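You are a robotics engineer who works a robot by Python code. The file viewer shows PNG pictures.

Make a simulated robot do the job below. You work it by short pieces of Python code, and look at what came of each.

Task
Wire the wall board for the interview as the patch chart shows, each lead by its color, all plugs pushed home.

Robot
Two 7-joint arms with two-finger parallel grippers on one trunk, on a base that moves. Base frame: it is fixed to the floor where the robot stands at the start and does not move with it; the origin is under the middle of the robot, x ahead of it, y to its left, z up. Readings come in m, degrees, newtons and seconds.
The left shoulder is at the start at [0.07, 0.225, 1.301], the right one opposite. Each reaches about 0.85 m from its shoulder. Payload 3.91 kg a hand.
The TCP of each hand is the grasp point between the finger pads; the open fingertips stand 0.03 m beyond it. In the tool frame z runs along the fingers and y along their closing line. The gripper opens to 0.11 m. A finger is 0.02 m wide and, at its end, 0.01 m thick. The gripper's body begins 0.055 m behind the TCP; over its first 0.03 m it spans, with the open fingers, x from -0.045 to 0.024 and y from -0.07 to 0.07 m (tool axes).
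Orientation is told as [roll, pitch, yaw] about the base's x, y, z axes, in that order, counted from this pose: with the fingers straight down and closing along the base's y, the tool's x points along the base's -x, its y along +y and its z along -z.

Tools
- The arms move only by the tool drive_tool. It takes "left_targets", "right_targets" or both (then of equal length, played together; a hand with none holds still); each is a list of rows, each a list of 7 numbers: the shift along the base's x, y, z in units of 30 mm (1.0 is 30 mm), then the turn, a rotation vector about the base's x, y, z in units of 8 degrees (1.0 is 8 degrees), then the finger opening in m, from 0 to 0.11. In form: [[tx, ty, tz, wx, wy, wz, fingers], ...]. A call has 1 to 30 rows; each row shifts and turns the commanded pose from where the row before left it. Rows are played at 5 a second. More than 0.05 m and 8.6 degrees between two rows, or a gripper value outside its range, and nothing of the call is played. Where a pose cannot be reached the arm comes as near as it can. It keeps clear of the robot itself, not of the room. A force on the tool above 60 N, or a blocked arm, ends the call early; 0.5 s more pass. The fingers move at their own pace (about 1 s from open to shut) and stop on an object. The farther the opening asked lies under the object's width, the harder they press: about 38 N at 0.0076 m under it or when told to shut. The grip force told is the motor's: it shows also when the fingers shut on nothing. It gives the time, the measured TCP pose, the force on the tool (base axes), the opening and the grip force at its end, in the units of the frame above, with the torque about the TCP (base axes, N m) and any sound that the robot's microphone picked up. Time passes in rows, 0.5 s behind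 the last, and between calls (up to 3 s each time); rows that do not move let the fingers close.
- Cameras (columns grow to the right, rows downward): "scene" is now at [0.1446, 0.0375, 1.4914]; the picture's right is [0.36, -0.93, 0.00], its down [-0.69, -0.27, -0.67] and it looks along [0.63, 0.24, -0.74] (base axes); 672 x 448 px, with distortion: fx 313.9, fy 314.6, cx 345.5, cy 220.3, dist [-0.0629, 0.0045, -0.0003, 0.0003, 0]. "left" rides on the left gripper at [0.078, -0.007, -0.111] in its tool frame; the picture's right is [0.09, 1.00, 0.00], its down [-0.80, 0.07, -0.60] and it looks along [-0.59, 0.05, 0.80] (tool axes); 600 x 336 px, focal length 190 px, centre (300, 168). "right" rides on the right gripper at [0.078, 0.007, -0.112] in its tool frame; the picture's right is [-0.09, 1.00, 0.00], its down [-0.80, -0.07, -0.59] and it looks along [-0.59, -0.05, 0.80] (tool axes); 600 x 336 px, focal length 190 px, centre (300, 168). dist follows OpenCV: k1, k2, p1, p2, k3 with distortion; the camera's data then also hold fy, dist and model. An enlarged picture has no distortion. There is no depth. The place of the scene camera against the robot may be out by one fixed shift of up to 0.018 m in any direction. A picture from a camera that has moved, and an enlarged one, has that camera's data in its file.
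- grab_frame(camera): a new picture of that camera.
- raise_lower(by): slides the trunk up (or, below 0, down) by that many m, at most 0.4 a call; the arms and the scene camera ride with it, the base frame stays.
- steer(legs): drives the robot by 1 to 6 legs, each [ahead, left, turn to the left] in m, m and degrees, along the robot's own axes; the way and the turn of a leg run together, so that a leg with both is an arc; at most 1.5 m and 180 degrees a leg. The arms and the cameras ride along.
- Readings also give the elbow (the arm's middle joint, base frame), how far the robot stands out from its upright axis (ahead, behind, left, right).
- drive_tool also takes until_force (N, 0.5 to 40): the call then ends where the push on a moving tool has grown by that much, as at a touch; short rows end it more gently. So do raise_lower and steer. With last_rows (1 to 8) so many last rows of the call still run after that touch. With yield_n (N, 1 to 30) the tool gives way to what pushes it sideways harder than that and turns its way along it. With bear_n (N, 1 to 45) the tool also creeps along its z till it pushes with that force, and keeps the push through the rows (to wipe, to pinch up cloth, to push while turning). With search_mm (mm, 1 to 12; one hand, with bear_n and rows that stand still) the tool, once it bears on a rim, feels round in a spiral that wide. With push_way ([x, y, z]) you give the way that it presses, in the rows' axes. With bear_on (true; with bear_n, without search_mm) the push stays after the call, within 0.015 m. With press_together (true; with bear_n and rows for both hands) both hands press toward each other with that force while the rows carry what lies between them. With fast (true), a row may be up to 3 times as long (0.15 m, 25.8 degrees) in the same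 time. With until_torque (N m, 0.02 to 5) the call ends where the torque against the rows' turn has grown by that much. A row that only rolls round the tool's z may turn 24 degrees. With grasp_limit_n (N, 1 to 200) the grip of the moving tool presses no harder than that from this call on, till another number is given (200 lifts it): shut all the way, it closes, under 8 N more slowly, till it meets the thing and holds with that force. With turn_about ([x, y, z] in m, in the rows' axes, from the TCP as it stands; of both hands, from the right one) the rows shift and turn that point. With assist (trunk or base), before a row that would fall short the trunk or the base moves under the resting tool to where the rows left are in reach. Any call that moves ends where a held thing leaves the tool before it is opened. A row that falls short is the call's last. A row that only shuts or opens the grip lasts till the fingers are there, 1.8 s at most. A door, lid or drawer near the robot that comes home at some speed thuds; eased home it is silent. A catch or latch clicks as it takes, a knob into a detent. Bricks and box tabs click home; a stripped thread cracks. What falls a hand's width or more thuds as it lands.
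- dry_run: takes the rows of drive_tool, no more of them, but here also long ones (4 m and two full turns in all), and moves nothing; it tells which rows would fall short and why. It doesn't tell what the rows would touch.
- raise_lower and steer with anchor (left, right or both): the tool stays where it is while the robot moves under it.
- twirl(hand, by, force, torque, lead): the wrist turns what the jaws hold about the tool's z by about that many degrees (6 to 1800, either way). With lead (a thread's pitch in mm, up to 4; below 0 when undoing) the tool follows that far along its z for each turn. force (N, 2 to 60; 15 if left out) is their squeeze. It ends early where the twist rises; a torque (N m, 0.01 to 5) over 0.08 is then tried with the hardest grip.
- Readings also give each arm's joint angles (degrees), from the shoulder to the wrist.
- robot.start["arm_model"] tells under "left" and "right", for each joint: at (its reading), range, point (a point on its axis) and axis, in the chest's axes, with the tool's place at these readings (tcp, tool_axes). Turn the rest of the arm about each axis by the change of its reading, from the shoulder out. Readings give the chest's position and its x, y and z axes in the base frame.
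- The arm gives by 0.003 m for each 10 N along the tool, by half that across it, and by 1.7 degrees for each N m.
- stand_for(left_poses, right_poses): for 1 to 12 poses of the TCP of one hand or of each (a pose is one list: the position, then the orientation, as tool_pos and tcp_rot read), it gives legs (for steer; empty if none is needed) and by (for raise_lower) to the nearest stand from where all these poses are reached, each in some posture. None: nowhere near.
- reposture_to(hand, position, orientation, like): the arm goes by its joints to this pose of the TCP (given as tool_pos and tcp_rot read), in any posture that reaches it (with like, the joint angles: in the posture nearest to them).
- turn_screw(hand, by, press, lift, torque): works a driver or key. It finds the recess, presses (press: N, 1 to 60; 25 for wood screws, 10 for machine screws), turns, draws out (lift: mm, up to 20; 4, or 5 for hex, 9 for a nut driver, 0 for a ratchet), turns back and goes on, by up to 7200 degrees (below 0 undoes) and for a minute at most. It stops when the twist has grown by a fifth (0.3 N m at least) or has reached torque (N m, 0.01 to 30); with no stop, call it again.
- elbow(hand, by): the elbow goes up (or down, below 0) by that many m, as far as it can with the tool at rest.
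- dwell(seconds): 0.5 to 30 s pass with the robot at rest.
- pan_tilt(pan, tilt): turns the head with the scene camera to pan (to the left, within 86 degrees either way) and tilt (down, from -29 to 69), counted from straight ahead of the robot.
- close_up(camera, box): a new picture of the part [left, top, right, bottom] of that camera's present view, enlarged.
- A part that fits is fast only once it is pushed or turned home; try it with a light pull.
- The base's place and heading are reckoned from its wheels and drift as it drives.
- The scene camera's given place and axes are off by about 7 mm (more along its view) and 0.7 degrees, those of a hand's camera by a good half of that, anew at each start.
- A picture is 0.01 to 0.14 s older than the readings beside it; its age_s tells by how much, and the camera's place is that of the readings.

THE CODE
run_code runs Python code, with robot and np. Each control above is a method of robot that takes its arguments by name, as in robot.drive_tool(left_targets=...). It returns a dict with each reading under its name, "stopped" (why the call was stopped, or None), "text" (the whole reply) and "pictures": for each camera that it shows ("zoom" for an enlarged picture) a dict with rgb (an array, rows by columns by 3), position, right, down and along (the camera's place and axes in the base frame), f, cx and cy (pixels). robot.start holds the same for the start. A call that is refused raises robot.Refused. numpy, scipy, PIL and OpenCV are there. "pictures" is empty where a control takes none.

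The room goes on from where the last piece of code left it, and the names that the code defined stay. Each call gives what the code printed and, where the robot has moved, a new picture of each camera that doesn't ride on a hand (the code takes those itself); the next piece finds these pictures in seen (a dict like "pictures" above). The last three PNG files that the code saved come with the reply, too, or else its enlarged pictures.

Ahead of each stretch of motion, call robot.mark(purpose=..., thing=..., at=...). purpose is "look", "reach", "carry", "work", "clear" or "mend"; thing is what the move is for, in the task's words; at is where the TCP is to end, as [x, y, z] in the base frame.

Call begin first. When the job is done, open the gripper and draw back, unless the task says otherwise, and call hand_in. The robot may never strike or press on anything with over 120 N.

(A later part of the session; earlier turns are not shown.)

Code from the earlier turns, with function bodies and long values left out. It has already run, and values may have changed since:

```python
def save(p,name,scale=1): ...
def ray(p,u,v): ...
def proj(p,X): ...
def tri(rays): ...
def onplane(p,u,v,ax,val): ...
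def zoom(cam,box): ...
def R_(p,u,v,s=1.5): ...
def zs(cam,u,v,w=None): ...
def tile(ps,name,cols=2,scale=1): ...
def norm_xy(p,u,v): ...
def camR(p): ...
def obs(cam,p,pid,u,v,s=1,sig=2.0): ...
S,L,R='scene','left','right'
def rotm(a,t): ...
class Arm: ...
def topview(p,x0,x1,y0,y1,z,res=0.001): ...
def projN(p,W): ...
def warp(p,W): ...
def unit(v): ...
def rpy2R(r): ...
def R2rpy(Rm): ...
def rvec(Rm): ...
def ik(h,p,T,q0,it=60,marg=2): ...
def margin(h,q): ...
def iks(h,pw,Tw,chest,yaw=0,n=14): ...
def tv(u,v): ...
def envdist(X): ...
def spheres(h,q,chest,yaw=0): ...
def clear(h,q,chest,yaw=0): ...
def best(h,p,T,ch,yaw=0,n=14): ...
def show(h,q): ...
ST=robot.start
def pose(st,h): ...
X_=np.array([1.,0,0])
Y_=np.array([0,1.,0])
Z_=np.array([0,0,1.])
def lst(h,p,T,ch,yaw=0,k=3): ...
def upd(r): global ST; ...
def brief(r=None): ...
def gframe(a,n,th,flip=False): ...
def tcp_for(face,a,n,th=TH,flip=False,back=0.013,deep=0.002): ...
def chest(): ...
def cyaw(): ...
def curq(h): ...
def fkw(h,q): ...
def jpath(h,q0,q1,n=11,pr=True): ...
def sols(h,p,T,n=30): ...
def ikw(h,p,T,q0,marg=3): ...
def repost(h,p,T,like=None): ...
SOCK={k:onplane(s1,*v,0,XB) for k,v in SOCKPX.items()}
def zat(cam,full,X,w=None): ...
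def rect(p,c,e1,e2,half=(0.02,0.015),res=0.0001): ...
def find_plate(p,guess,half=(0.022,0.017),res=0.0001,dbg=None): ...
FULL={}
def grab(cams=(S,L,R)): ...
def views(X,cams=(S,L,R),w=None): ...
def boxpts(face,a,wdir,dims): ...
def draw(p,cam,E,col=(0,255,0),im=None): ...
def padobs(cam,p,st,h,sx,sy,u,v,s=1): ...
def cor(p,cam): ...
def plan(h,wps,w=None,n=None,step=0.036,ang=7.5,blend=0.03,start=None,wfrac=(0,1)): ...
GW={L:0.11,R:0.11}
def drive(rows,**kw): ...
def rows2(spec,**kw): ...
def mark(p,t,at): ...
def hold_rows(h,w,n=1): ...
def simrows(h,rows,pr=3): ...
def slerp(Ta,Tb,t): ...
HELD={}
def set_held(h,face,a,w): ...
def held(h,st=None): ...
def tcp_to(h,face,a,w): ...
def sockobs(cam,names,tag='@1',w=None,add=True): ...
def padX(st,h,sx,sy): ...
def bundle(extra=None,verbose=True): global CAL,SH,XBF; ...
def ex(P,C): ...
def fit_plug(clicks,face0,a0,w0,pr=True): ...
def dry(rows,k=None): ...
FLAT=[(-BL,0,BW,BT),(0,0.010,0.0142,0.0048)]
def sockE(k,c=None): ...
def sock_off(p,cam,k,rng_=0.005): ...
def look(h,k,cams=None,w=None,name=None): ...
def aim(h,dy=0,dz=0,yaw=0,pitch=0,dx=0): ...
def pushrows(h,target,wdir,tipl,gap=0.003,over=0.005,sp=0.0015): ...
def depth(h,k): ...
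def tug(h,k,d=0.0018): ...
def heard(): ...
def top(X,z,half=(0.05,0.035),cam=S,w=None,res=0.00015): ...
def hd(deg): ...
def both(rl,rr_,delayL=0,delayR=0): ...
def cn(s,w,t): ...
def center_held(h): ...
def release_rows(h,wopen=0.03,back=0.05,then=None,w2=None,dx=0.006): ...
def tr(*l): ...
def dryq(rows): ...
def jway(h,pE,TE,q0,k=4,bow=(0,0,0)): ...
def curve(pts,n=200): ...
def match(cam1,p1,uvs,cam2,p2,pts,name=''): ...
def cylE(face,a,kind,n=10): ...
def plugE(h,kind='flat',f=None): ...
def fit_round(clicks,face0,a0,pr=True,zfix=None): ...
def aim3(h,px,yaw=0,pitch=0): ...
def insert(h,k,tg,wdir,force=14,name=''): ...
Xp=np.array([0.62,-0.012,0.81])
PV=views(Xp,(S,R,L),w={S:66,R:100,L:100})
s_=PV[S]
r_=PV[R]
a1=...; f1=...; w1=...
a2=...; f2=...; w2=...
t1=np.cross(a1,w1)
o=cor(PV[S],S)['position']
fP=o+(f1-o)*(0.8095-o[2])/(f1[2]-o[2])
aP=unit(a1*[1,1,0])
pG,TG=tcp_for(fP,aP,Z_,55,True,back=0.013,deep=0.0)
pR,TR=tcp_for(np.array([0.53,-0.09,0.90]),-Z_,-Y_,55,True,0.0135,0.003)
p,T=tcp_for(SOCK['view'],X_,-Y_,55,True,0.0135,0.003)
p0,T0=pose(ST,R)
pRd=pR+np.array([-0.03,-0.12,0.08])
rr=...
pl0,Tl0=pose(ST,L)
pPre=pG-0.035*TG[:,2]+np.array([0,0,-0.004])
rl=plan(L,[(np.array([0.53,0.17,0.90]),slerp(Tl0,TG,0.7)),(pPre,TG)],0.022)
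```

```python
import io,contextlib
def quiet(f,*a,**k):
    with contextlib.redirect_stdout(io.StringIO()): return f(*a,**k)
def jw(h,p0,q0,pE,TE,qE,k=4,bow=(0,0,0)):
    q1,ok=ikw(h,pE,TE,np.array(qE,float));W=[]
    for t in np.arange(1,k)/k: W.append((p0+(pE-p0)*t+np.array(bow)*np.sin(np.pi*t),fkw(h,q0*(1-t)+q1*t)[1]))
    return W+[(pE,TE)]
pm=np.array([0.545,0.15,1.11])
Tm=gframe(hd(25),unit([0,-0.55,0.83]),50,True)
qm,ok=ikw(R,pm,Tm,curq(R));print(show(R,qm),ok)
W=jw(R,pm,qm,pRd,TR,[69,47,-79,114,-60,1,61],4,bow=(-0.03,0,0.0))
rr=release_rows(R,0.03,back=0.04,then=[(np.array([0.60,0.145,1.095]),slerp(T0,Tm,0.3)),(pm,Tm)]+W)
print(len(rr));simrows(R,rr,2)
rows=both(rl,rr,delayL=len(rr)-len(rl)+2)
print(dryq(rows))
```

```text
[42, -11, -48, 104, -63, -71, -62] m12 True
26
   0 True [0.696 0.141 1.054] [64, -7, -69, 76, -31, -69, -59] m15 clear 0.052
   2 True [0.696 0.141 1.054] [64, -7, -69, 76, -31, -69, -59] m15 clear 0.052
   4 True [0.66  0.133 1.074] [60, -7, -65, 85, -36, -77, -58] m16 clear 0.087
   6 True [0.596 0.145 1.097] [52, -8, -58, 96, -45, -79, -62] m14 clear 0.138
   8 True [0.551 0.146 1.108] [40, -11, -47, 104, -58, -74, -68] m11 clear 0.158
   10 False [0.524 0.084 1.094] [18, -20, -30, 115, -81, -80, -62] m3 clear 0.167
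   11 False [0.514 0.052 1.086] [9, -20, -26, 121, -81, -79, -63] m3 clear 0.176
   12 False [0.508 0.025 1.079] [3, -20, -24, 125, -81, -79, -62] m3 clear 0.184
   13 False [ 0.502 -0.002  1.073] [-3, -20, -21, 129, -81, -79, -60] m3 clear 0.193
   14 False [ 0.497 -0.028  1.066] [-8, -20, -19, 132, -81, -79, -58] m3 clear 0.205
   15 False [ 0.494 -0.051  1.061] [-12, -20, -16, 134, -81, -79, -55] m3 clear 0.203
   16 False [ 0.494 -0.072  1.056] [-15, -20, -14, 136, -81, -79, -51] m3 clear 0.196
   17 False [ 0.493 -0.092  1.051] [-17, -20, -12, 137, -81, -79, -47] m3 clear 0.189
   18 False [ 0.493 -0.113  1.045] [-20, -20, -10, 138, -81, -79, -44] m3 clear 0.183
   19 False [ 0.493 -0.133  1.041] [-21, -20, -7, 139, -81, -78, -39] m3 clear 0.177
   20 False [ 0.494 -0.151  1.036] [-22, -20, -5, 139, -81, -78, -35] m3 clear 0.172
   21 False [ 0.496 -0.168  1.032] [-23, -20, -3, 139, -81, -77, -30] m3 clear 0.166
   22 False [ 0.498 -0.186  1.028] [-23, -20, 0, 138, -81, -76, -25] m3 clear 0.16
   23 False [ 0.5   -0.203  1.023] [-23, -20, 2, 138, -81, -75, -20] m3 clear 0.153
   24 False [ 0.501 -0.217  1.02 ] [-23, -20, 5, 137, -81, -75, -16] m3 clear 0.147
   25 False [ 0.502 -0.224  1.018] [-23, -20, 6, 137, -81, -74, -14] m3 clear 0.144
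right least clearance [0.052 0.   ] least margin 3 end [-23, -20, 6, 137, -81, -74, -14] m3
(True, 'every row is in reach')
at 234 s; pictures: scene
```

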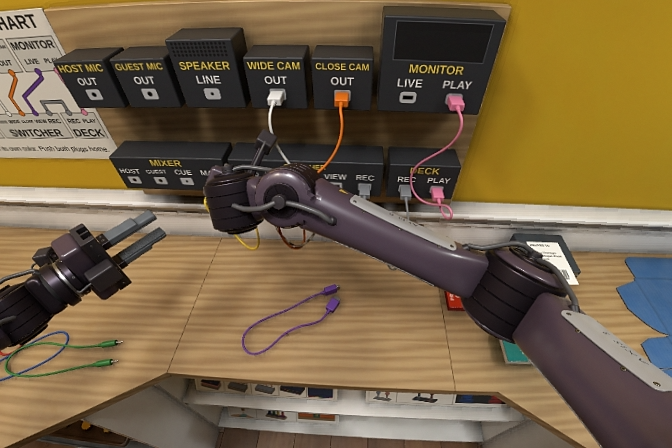

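```python
k=12
mark('clear','yellow plug in AUDIO',pm)
drive({h:r[:k] for h,r in rows.items()}) if False else None
# one flowing call: split marks at the hand-over point
mark('clear','yellow plug in AUDIO',pRd)
drive({R:rows[R][:k]});print(ST['stopped'],heard())
mark('reach','purple lead',pPre)
drive({h:r[k:] for h,r in rows.items()});brief();print(heard())
grab()
V=views(fP-0.01*aP,(S,L,R),w={S:66,L:100,R:60})
tile([draw(V[c],c,boxpts(fP,aP,Z_,FLAT)) for c in V]+[FULL[L]],'a.png')
```

```text
None []
t 241.7 stopped None base [0.1167, -0.0792, -0.1] chest [0.1198, -0.077, 1.2341]
  left [0.6087, 0.0398, 0.8434] [0.2, 55.0, 114.8] F [0.1, -0.3, -0.2] w 0.0222 0.0 q [20, 51, -42, 98, -40, 3, -142]
  right [0.5007, -0.2248, 1.0175] [0.4, -35.4, 89.5] F [-0.2, 0.2, 1.0] w 0.0303 0.1 q [58, 69, -52, 126, -73, 16, 57]
  > left joints allow a turn about the tool's z of: [40.0, -340.0]
  > right joints allow a turn about the tool's z of: [110.0, -230.0]
[]
at 242 s; pictures: scene, a.png
```

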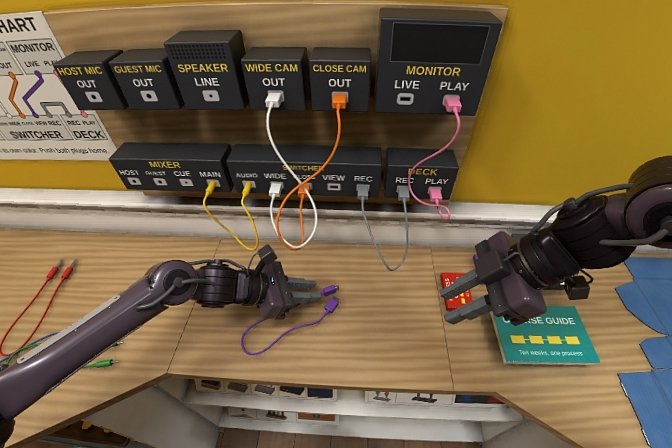

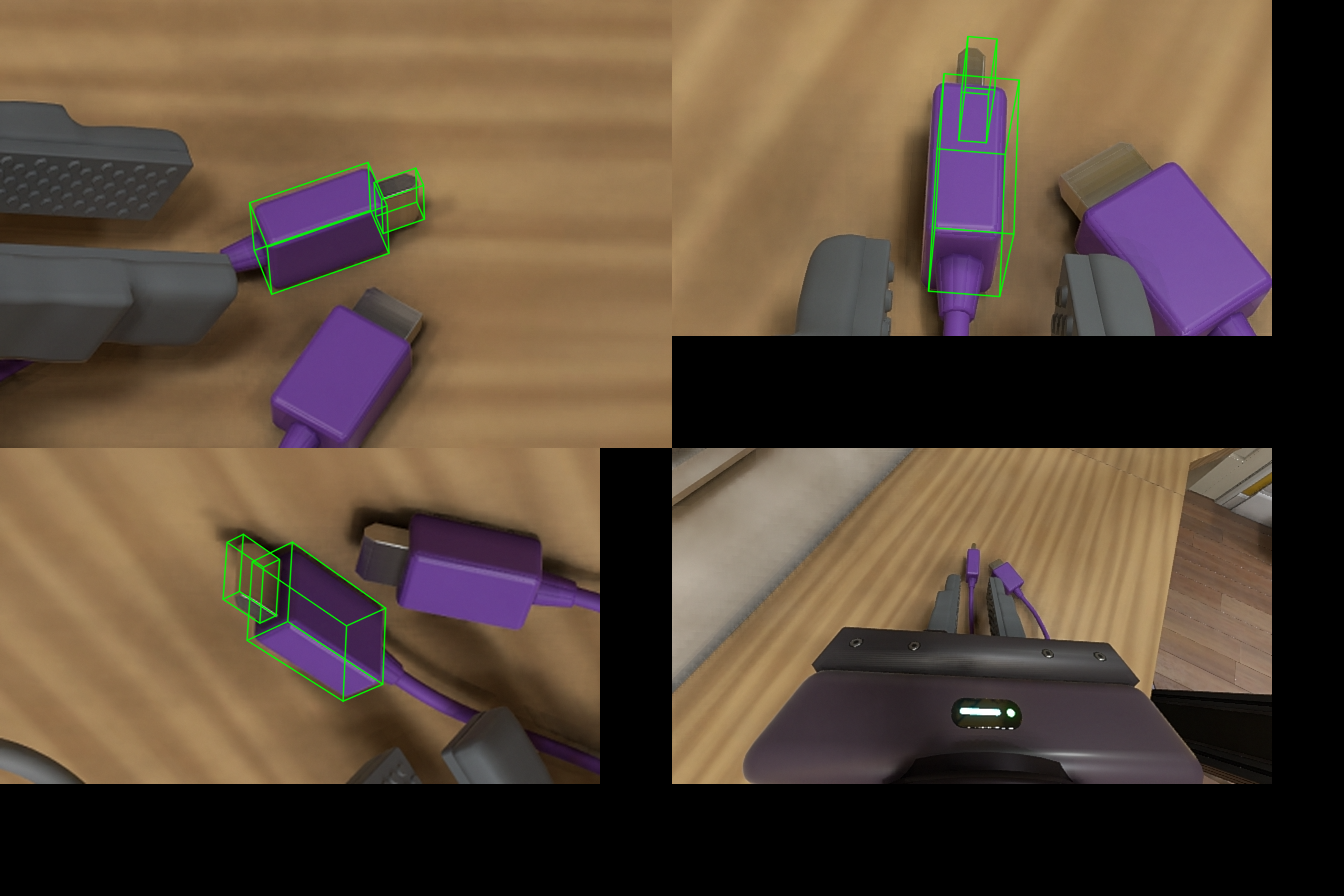

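```python
tP=np.cross(aP,Z_)
fP2=fP-0.0013*tP+np.array([0,0,0.0])
pG,TG=tcp_for(fP2,aP,Z_,55,True,back=0.0125,deep=0.0)
mark('reach','purple plug',pG)
drive({L:plan(L,[(pG,TG)],step=0.009)},until_force=6);print(ST['stopped'])
if not ST['stopped']:
    drive({L:hold_rows(L,0.0,2)});set_held(L,fP2,aP,Z_);center_held(L)
brief();grab()
V=views(fP-0.01*aP,(S,L,R),w={S:66,L:100,R:60})
tile([draw(V[c],c,plugE(L)) for c in V]+[FULL[R]],'a.png')
```

```text
None
t 244.7 stopped None base [0.1167, -0.0792, -0.1] chest [0.12, -0.0772, 1.2341]
  left [0.6268, 0.0126, 0.8256] [0.4, 55.0, 114.9] F [0.0, 0.7, -0.3] w 0.0108 38.0 q [24, 45, -45, 93, -40, 1, -145]
  right [0.5007, -0.2249, 1.0174] [0.4, -35.4, 89.5] F [0.4, 1.0, -0.9] w 0.0303 0.1 q [58, 69, -52, 126, -73, 16, 57]
  > left joints allow a turn about the tool's z of: [40.0, -350.0]
at 245 s; pictures: scene, a.png
```

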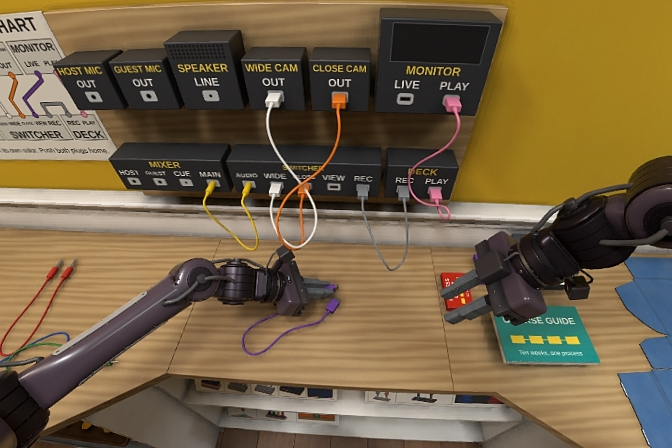

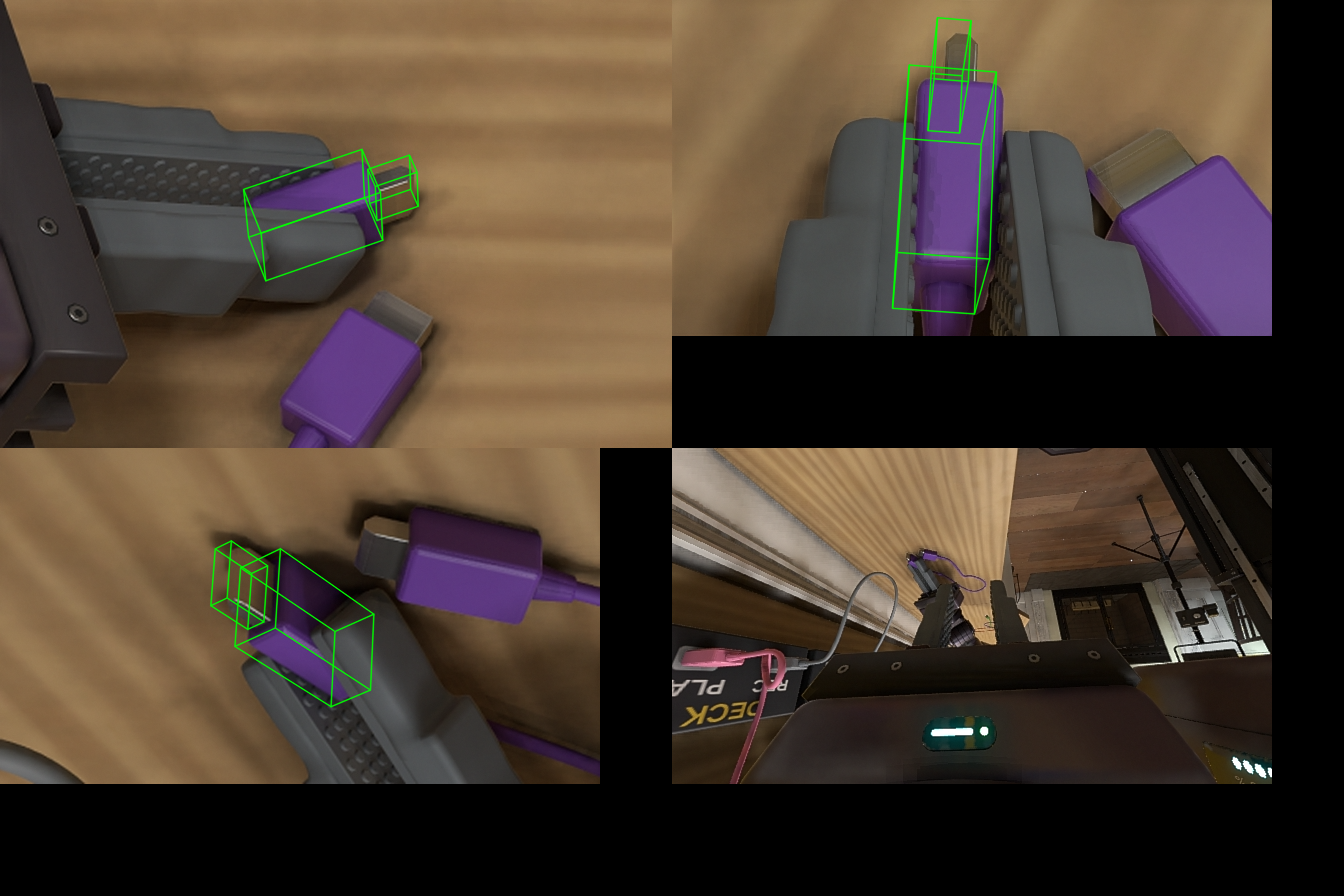

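```python
p0,T0=pose(ST,L)
pH,TH_=tcp_to(L,np.array([0.615,-0.10,1.33]),hd(-20),Y_)
W=[(p0+np.array([-0.02,-0.003,0.025]),T0),(np.array([0.535,-0.025,0.90]),slerp(T0,TH_,0.1)),(np.array([0.53,-0.055,1.08]),slerp(T0,TH_,0.5)),(pH,TH_)]
rl=plan(L,W,step=0.03)
print(len(rl));simrows(L,rl,3);ok,tx=dryq({L:rl});print(ok,tx)
if ok:
    mark('carry','purple lead',pH);drive({L:rl});brief();print(heard())
```

```text
21
   0 True [0.62  0.011 0.834] [23, 46, -45, 94, -40, 1, -144] m28 clear 0.042
   3 True [ 0.56  -0.013  0.883] [15, 52, -40, 112, -38, -4, -131] m32 clear 0.082
   6 True [ 0.533 -0.034  0.957] [12, 54, -33, 123, -38, -3, -110] m20 clear 0.137
   9 True [ 0.531 -0.049  1.042] [12, 54, -25, 131, -39, -2, -84] m13 clear 0.156
   12 True [ 0.541 -0.058  1.127] [18, 50, -19, 135, -42, -3, -58] m9 clear 0.143
   15 True [ 0.56  -0.064  1.212] [30, 44, -17, 135, -47, -8, -33] m9 clear 0.128
   18 True [ 0.579 -0.07   1.296] [46, 37, -17, 132, -52, -16, -8] m12 clear 0.119
   20 True [ 0.587 -0.073  1.33 ] [52, 34, -18, 129, -55, -19, 1] m14 clear 0.117
left least clearance [0.042 0.   ] least margin 9 end [52, 34, -18, 129, -55, -19, 1] m14
True every row is in reach
t 249.5 stopped None base [0.1167, -0.0792, -0.1] chest [0.1197, -0.0776, 1.233]
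  left [0.5856, -0.0737, 1.3304] [90.0, 0.0, -144.9] F [-0.3, -0.2, -0.7] w 0.0108 38.3 q [54, 34, -19, 130, -56, -20, 3]
  right [0.5007, -0.225, 1.0174] [0.4, -35.4, 89.5] F [0.1, 0.2, 0.5] w 0.0303 0.1 q [58, 69, -52, 126, -73, 16, 57]
  > left joints allow a turn about the tool's z of: [180.0, -180.0]
[]
at 250 s; pictures: scene
```

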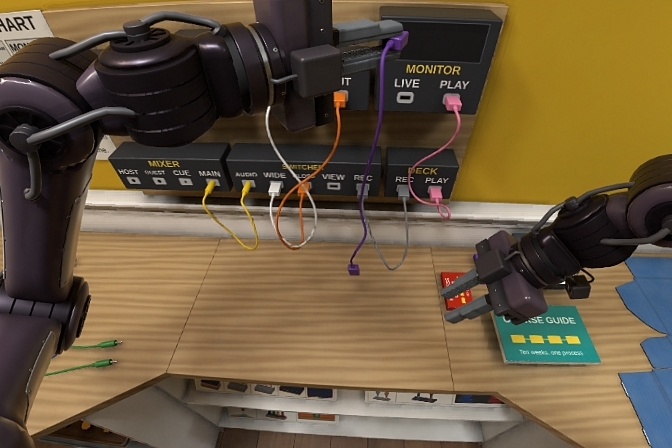

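```python
grab()
zS=zs(S,353,268,66)
Xg=onplane(cor(FULL[S],S),353,269,2,0.90);print(Xg)
zR=zat(R,FULL[R],Xg,140)
tile([zS,zR,FULL[R],FULL[L]],'a.png')
```

```text
[ 0.6291 -0.0614  0.9   ]
at 253 s; pictures: a.png
```

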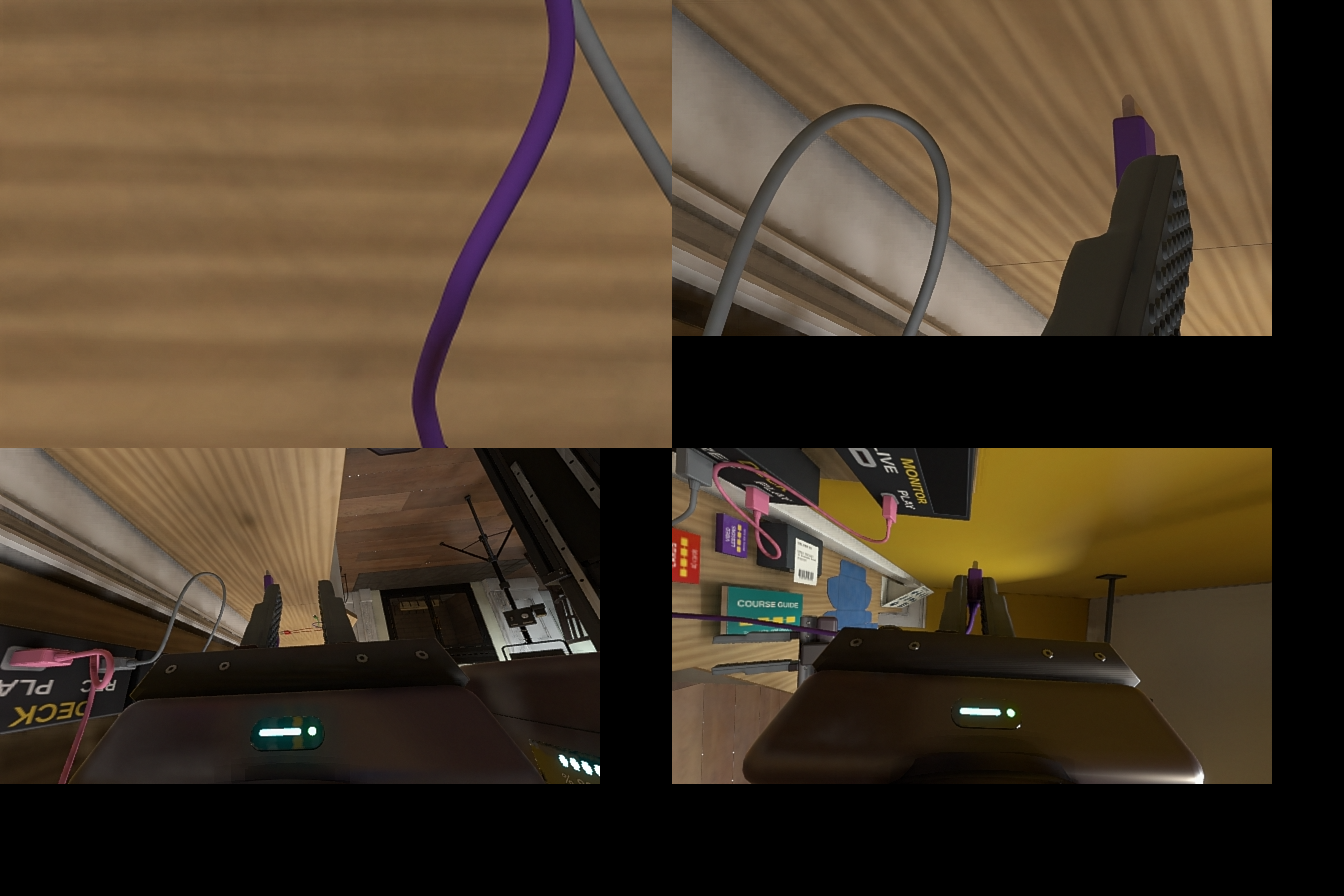

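```python
grab()
def findcol(p,fn,box):
    im=p['rgb'].astype(int);m=fn(im[...,0],im[...,1],im[...,2]);M=np.zeros_like(m);M[box[1]:box[3],box[0]:box[2]]=1;m&=M
    v,u=np.nonzero(m);k=v>v.max()-8;return u[k].mean(),v[k].mean()
u,v=findcol(FULL[S],lambda r,g,b:(b>g+25)&(r>g+5),[300,230,420,400]);print(u,v)
zS=zs(S,u,v,66);zR=zs(R,268,135,60)
tile([zS,zR,FULL[S],FULL[R]],'a.png')
```

```text
364.2985074626866 298.05970149253733
at 253 s; pictures: a.png
```

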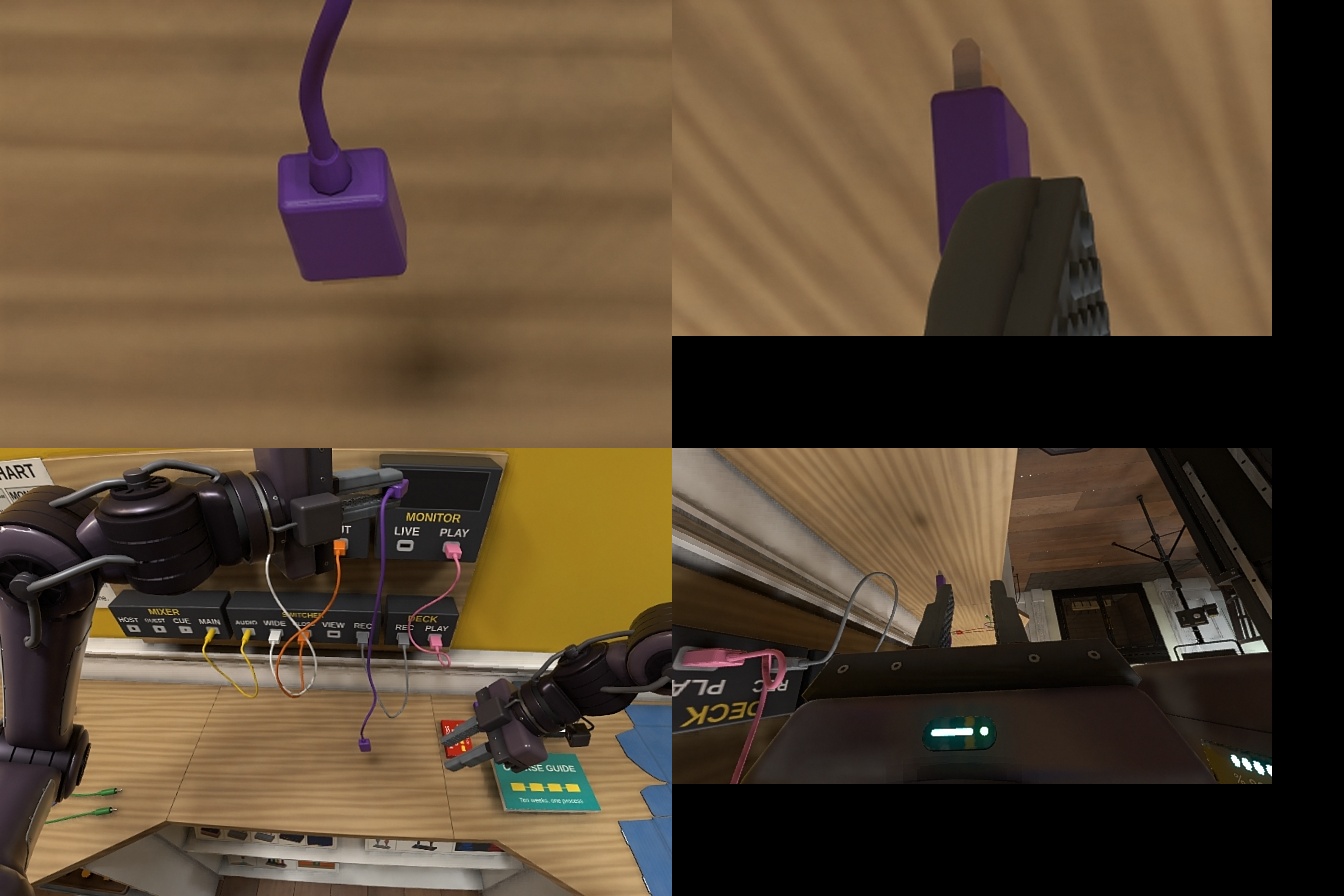

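```python
fD,aD,wD=fit_plug([(S,zS,cn('r',-1,-1),279,156),(S,zS,cn('r',1,-1),385,148),(S,zS,cn('r',-1,1),279,206),(S,zS,cn('r',1,1),391,199),(S,zS,cn('f',-1,1),302,280),(S,zS,cn('f',1,1),406,273),
 (R,zR,cn('f',1,-1),260,94),(R,zR,cn('f',1,1),329,88),(R,zR,cn('f',-1,1),355,124),(R,zR,cn('r',1,-1),269,252)],[0.56,-0.08,0.89],-Z_,-Y_)
tile([draw(zS,S,boxpts(fD,aD,wD,FLAT)),draw(zR,R,boxpts(fD,aD,wD,FLAT))],'a.png')
pG2,TG2=tcp_for(fD,aD,wD,53,True,0.0135,0.003);print(pG2,[show(R,q) for q in sols(R,pG2,TG2)[:3]])
pPre=pG2+0.032*wD
rr=plan(R,[(pPre,TG2)],0.034,step=0.03);simrows(R,rr,0);print(dryq({R:rr}))
```

```text
face [ 0.5559 -0.0877  0.9031] a [ 0.0172 -0.1704 -0.9852] w [ 0.0106 -0.9853  0.1706] rms px 3.3
[ 0.5555 -0.0962  0.9426] ['[85, 38, -95, 108, -58, 4, 68] m25', '[81, 38, -90, 107, -62, 2, 66] m22', '[109, 31, -125, 110, -34, 13, 79] m21']
right least clearance [0.09 5.  ] least margin 6 end [63, 40, -65, 107, -78, -5, 58] m6
(True, 'every row is in reach')
at 253 s; pictures: scene, a.png
```

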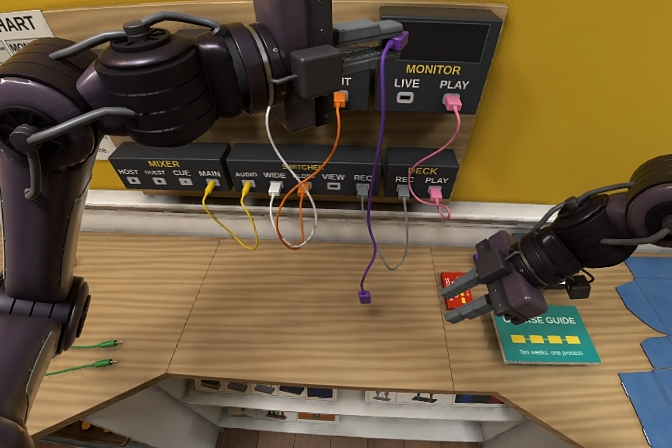

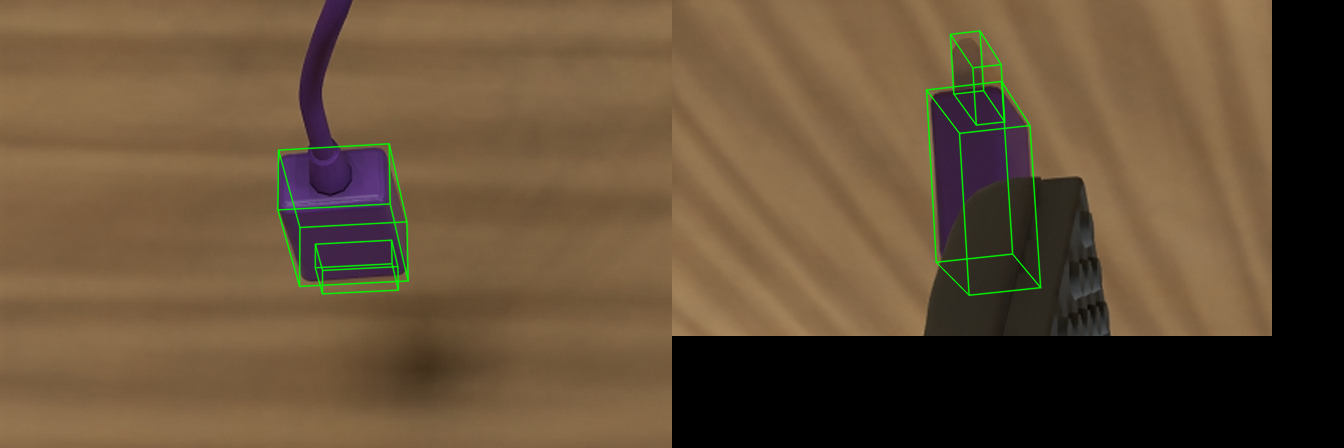

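```python
a_=zoom(S,[330,80,510,200+0]);b_=zoom(S,[330,160,510,280]);c_=zoom(L,[0,0,240,134]);d_=zoom(R,[0,120,300,288])
tile([a_,b_,c_,d_],'a.png')
```

```text
at 253 s; pictures: a.png
```

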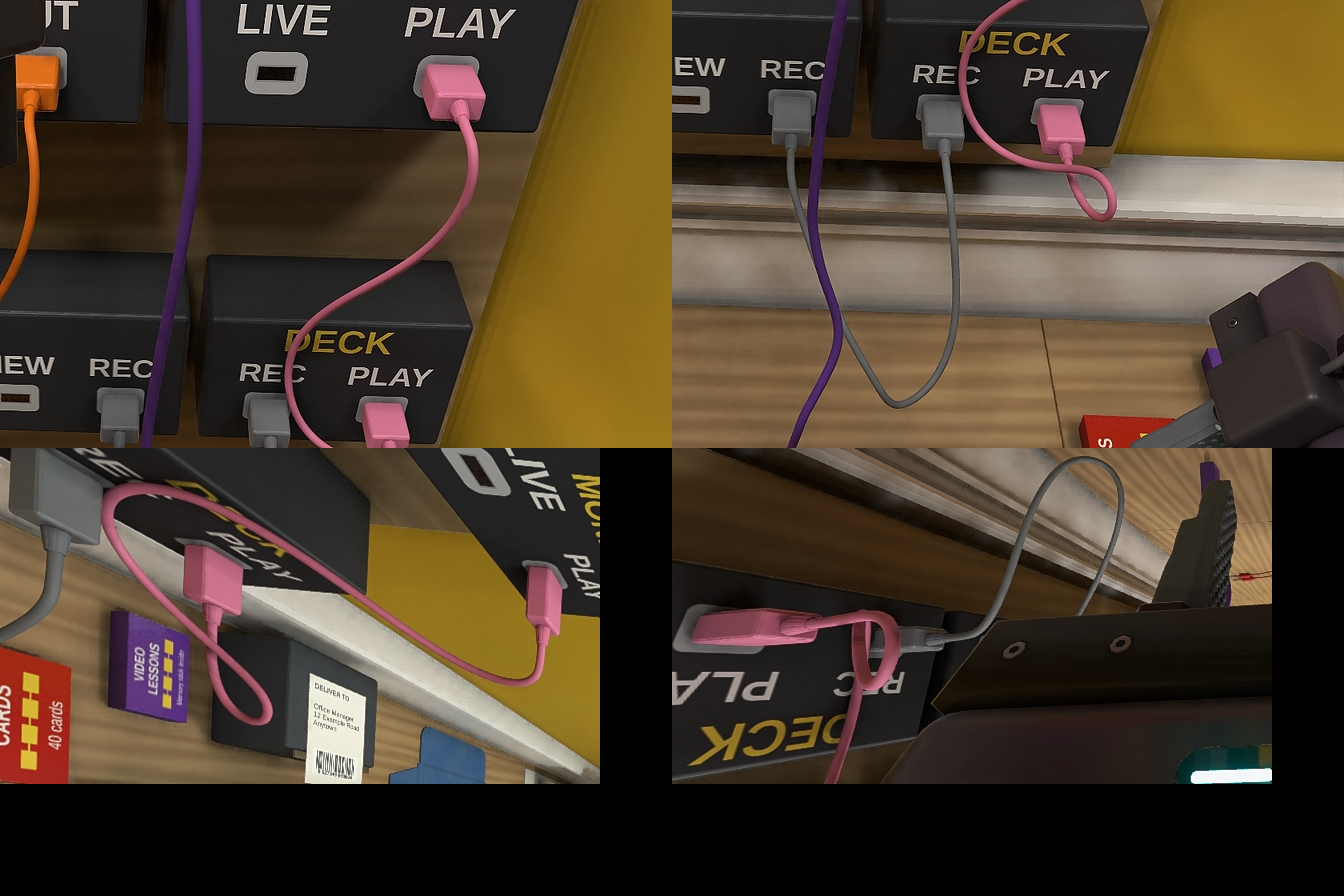

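```python
ptsL=[(213,660-448),(228,700-448),(255,721-448),(269,706-448),(245,672-448),(200,632-448),(140,575-448),(108,520-448),(125,492-448),(165,488-448),(230,515-448),(300,560-448),(400,630-448),(470,672-448),(520,683-448),(541,660-448)]
_=match(S,b_,[(1078-672,192),(1100-672,217),(1112-672,200),(1095-672,172),(1040-672,164),(990-672,137),(964-672,85),(985-672,25)],L,c_,ptsL,'pink')
_=match(S,a_,[(400,268),(460,210),(474,160)],L,c_,ptsL,'pink')
ptsR=[(945-672,638-448),(985-672,625-448),(1008-672,580-448),(1030-672,510-448),(1060-672,466-448),(1090-672,459-448),(1118-672,485-448),(1117-672,540-448),(1100-672,585-448),(1083-672,612-448)]
_=match(S,b_,[(950-672,200),(956-672,280),(945-672,360),(900-672,405),(860-672,355),(805-672,235)],R,d_,ptsR,'gray')
for th in (50,55,60):
    p,T=tcp_for(SOCK['view'],X_,-Y_,th,True,0.0135,0.003);print(th,'cam',(p+T@[0.078,0.007,-0.112]).round(3),'body corners',(p+T@[0.024,0,-0.055]).round(3),(p+T@[-0.045,0,-0.055]).round(3),[show(R,q) for q in sols(R,p,T)[:2]])
```

```text
pink (406, 192) [ 0.6699 -0.2154  1.0311] 0.0 [213. 212.]
pink (428, 217) [ 0.6562 -0.2244  1.0279] 0.0001 [223. 242.]
pink (440, 200) [ 0.6787 -0.2366  1.0177] 0.0001 [228. 210.]
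pink (423, 172) [ 0.6495 -0.2129  1.0639] 0.0001 [269. 252.]
pink (368, 164) [ 0.6613 -0.1909  1.0567] 0.0 [213. 213.]
pink (318, 137) [ 0.6843 -0.1708  1.0523] 0.0001 [158. 144.]
pink (292, 85) [ 0.6432 -0.145   1.1172] 0.0001 [246. 225.]
pink (313, 25) [ 0.7147 -0.1644  1.0963] 0.0 [247.  77.]
pink (400, 268) [ 0.6828 -0.1907  1.1502] 0.0 [407. 187.]
pink (460, 210) [ 0.6672 -0.2037  1.1876] 0.0002 [492. 233.]
pink (474, 160) [ 0.6715 -0.2051  1.2071] 0.0001 [531. 229.]
gray (278, 200) [ 0.6642 -0.1531  1.0282] 0.0 [315. 175.]
gray (284, 280) [ 0.6478 -0.1602  0.9875] 0.0002 [346.  98.]
gray (273, 360) [ 0.596  -0.1505  0.9891] 0.0001 [443. 100.]
gray (228, 405) [ 0.6098 -0.1361  0.9319] 0.0003 [440.  26.]
gray (188, 355) [ 0.6142 -0.1127  0.9663] 0.0001 [446.  87.]
gray (133, 235) [ 0.6516 -0.0829  1.0126] 0.0 [411. 164.]
50 cam [ 0.655 -0.166  1.027] body corners [ 0.664 -0.088  1.034] [ 0.619 -0.035  1.034] ['[59, 37, -94, 104, 28, -20, -31] m40', '[32, 32, -60, 105, 11, -15, -49] m39']
55 cam [ 0.642 -0.161  1.027] body corners [ 0.658 -0.084  1.034] [ 0.618 -0.027  1.034] ['[51, 35, -86, 105, 30, -24, -39] m39', '[50, 35, -85, 105, 29, -24, -40] m39']
60 cam [ 0.629 -0.154  1.027] body corners [ 0.652 -0.078  1.034] [ 0.617 -0.019  1.034] ['[44, 31, -80, 105, 33, -27, -48] m39', '[30, 26, -63, 105, 24, -24, -59] m38']
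at 253 s; pictures: none, as the robot has not moved
```

```python
im=FULL[S]['rgb'].astype(int);m=(im[...,2]>im[...,1]+20)&(im[...,0]>im[...,1]+5)
q=cor(FULL[S],S)
for v in range(290,130,-12):
    u=np.nonzero(m[v,350:392])[0]
    if len(u): print(v,u.mean()+350,onplane(q,u.mean()+350,v,0,0.556).round(3))
for th in (45,50,55,60):
    p,T=tcp_for(fD,aD,wD,th,True,0.0135,0.003);print(th,'body corner',(p+T@[-0.045,0,-0.055]).round(3),(p+T@[-0.045,0,-0.085]).round(3))
```

```text
290 362.5 [ 0.556 -0.08   0.941]
266 368.5 [ 0.556 -0.087  1.014]
254 374.5 [ 0.556 -0.094  1.046]
242 373.5 [ 0.556 -0.091  1.074]
230 369.5 [ 0.556 -0.084  1.1  ]
218 368.0 [ 0.556 -0.08   1.124]
206 369.0 [ 0.556 -0.081  1.146]
194 370.0 [ 0.556 -0.081  1.167]
182 372.0 [ 0.556 -0.082  1.186]
170 374.0 [ 0.556 -0.083  1.204]
158 376.5 [ 0.556 -0.085  1.221]
146 378.5 [ 0.556 -0.086  1.236]
134 380.5 [ 0.556 -0.087  1.251]
45 body corner [ 0.554 -0.095  1.011] [ 0.554 -0.112  1.036]
50 body corner [ 0.554 -0.086  1.012] [ 0.554 -0.101  1.038]
55 body corner [ 0.554 -0.078  1.012] [ 0.554 -0.091  1.039]
60 body corner [ 0.554 -0.07   1.011] [ 0.554 -0.08   1.039]
at 253 s; pictures: none, as the robot has not moved
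```

```python
pG2,TG2=tcp_for(fD,aD,wD,54,True,0.0135,0.003)
pPre=pG2+0.03*wD
rr=plan(R,[(pPre,TG2)],0.034,step=0.028);ok,tx=dryq({R:rr});print(ok,tx)
if ok:
    mark('reach','second purple plug',pPre);drive({R:rr});brief();grab()
    V=views(fD-0.01*aD,(S,R),w={S:66,R:120})
    tile([draw(V[c],c,boxpts(fD,aD,wD,FLAT)) for c in V]+[V[c] for c in V],'a.png')
```

```text
True every row is in reach
t 255.4 stopped None base [0.1167, -0.0792, -0.1] chest [0.1201, -0.0772, 1.2342]
  left [0.585, -0.0728, 1.3308] [90.0, 0.1, -144.9] F [-0.7, -0.6, -0.7] w 0.0107 37.6 q [53, 34, -18, 130, -56, -20, 2]
  right [0.5552, -0.1242, 0.9482] [-0.9, -25.8, 91.5] F [-0.1, 0.1, -0.1] w 0.0341 0.1 q [71, 42, -76, 108, -72, -2, 61]
  > right joints allow a turn about the tool's z of: [110.0, -240.0]
at 255 s; pictures: scene, a.png
```

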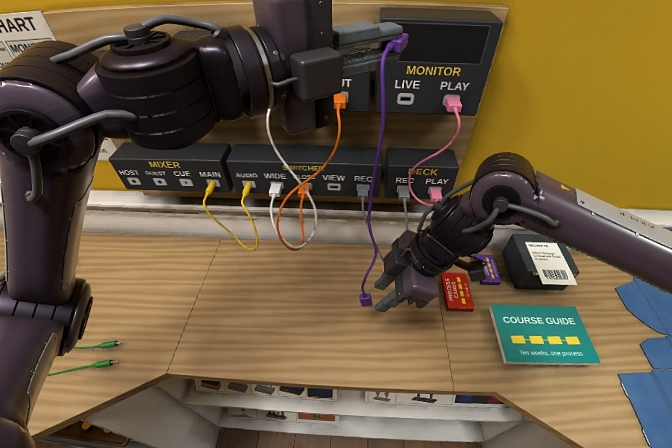

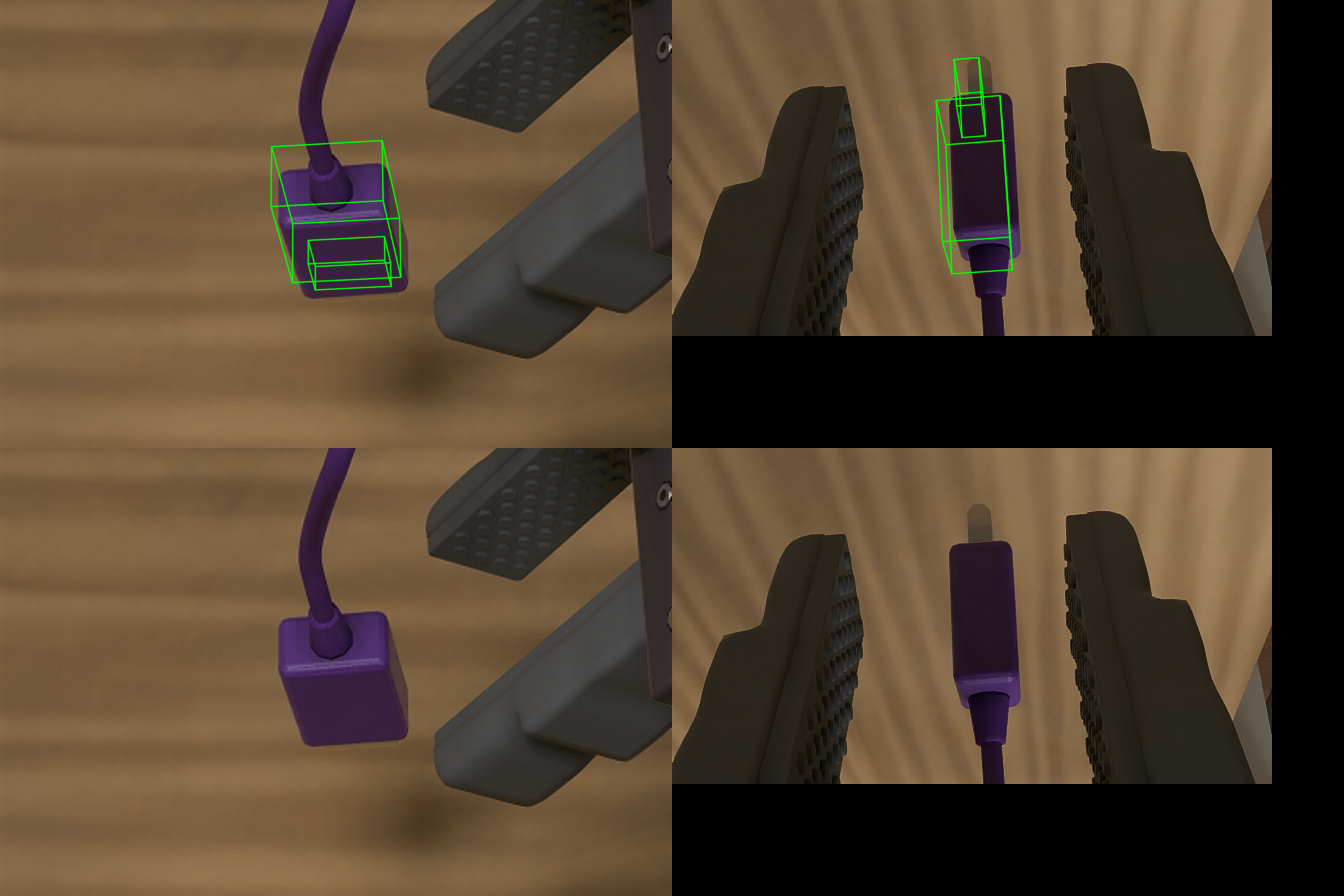

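```python
s_,r_=V[S],V[R]
fD2,aD2,wD2=fit_plug([(S,s_,cn('r',-1,-1),278,172),(S,s_,cn('r',1,-1),387,163),(S,s_,cn('r',-1,1),278,222),(S,s_,cn('r',1,1),391,216),(S,s_,cn('f',-1,1),303,299),(S,s_,cn('f',1,1),408,292),
 (R,r_,cn('f',1,-1),949-672,96),(R,r_,cn('f',1,1),1012-672,92),(R,r_,cn('r',1,-1),953-672,231),(R,r_,cn('r',1,1),1019-672,227),(R,r_,cn('r',-1,1),1020-672,258)],fD,aD,wD)
pG2,TG2=tcp_for(fD2,aD2,wD2,54,True,0.0135,0.003)
mark('reach','second purple plug',pG2);drive({R:plan(R,[(pG2,TG2)],step=0.008)+hold_rows(R,GW[R],1)});brief();grab()
V=views(fD2-0.01*aD2,(S,R),w={S:66,R:120})
tile([draw(V[c],c,boxpts(fD2,aD2,wD2,FLAT)) for c in V]+[V[c] for c in V],'a.png')
```

```text
face [ 0.553  -0.0892  0.902 ] a [ 0.0052 -0.181  -0.9835] w [ 0.0375 -0.9828  0.1811] rms px 2.6
t 257.1 stopped None base [0.1167, -0.0792, -0.1] chest [0.1203, -0.077, 1.2342]
  left [0.5853, -0.0726, 1.3306] [90.0, 0.1, -144.9] F [-0.4, -0.1, -0.4] w 0.0107 38.2 q [53, 34, -18, 130, -56, -20, 2]
  right [0.5536, -0.0971, 0.9421] [-0.2, -25.8, 92.2] F [-0.3, -0.2, -0.4] w 0.0341 0.0 q [71, 37, -77, 106, -72, -3, 62]
  > right joints allow a turn about the tool's z of: [110.0, -260.0]
at 257 s; pictures: scene, a.png
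```

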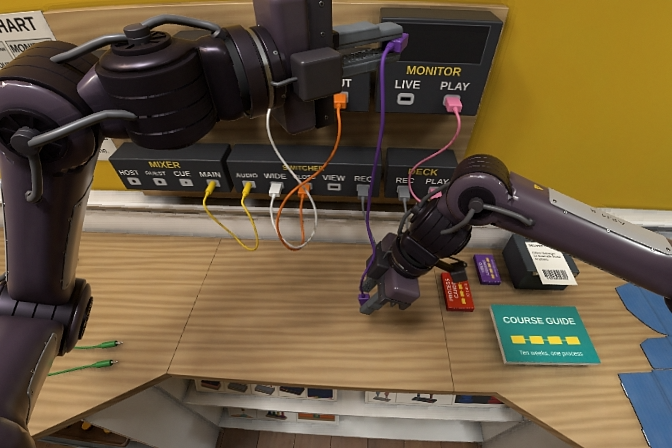

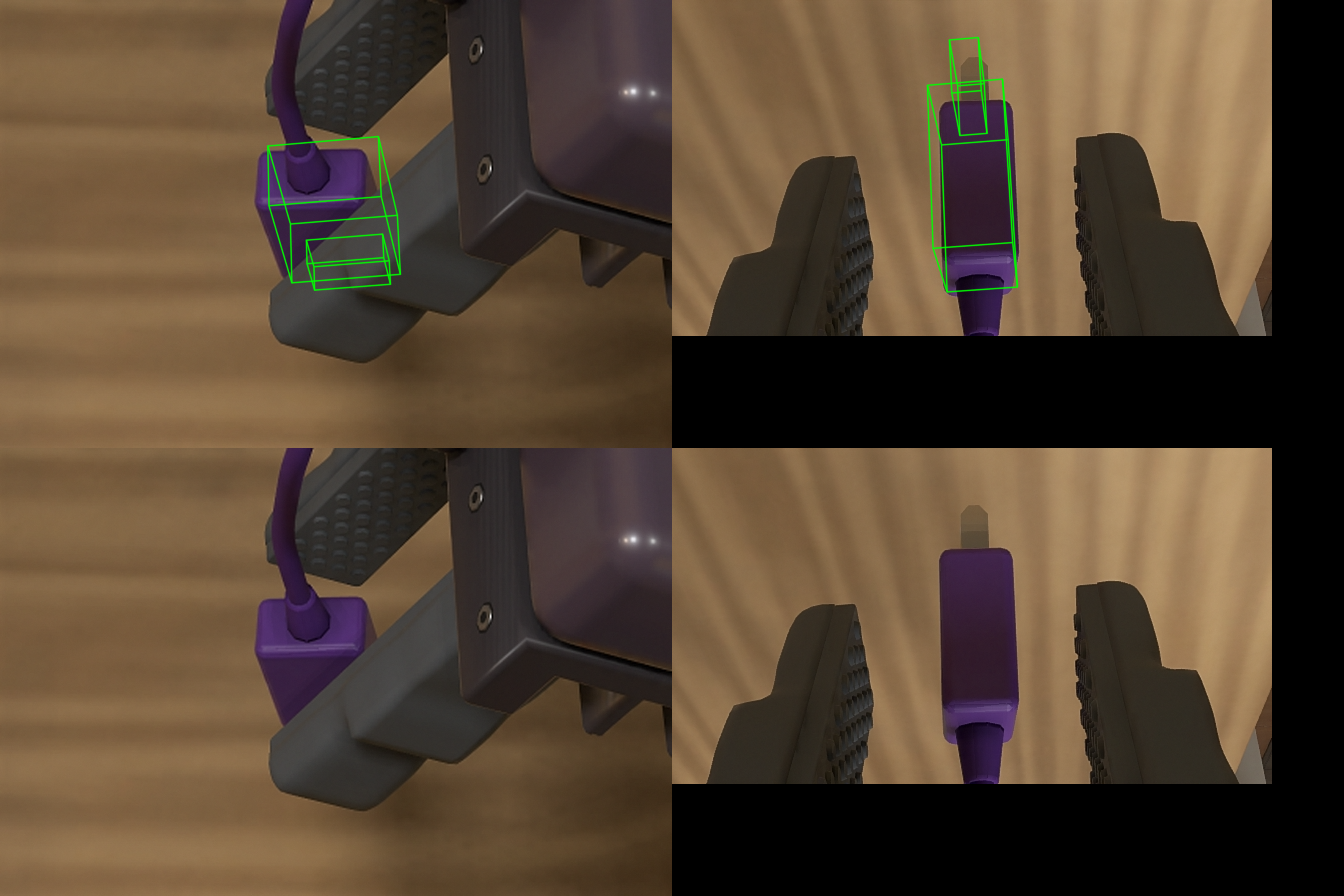

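```python
s_,r_=V[S],V[R]
fD3,aD3,wD3=fit_plug([(S,s_,cn('r',-1,-1),258,153),(S,s_,cn('r',1,-1),364,148),(S,s_,cn('r',-1,1),255,204),(S,s_,cn('r',1,1),367,200),
 (R,r_,cn('f',1,-1),939-672,102),(R,r_,cn('f',1,1),1013-672,100),(R,r_,cn('r',1,-1),942-672,257),(R,r_,cn('r',1,1),1019-672,254),(R,r_,cn('r',-1,1),1015-672,292),(R,r_,cn('r',-1,-1),946-672,294)],fD2,aD2,wD2)
drive({R:hold_rows(R,0.0,2)});set_held(R,fD3,aD3,wD3);center_held(R);brief();grab();print(HELD[R])
V=views(fD3-0.01*aD3,(S,R),w={S:66,R:120})
tile([draw(V[c],c,plugE(R)) for c in V]+[V[c] for c in V],'a.png')
```

```text
face [ 0.5518 -0.087   0.9024] a [-0.0126 -0.1898 -0.9817] w [-0.0162 -0.9817  0.19  ] rms px 2.9
t 258.2 stopped None base [0.1167, -0.0792, -0.1] chest [0.1202, -0.0769, 1.2342]
  left [0.5852, -0.0725, 1.3306] [90.0, 0.1, -144.9] F [-0.5, 0.0, 0.4] w 0.0107 38.1 q [53, 34, -18, 130, -56, -20, 2]
  right [0.5537, -0.0967, 0.9416] [-0.1, -25.8, 91.8] F [-0.7, -0.2, -1.1] w 0.0108 38.1 q [71, 37, -77, 106, -72, -3, 63]
  > right joints allow a turn about the tool's z of: [110.0, -260.0]
(array([0.0082, 0.    , 0.0395]), array([0.5978, 0.    , 0.8016]), array([ 0.8011,  0.    , -0.5986]))
at 258 s; pictures: scene, a.png
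```

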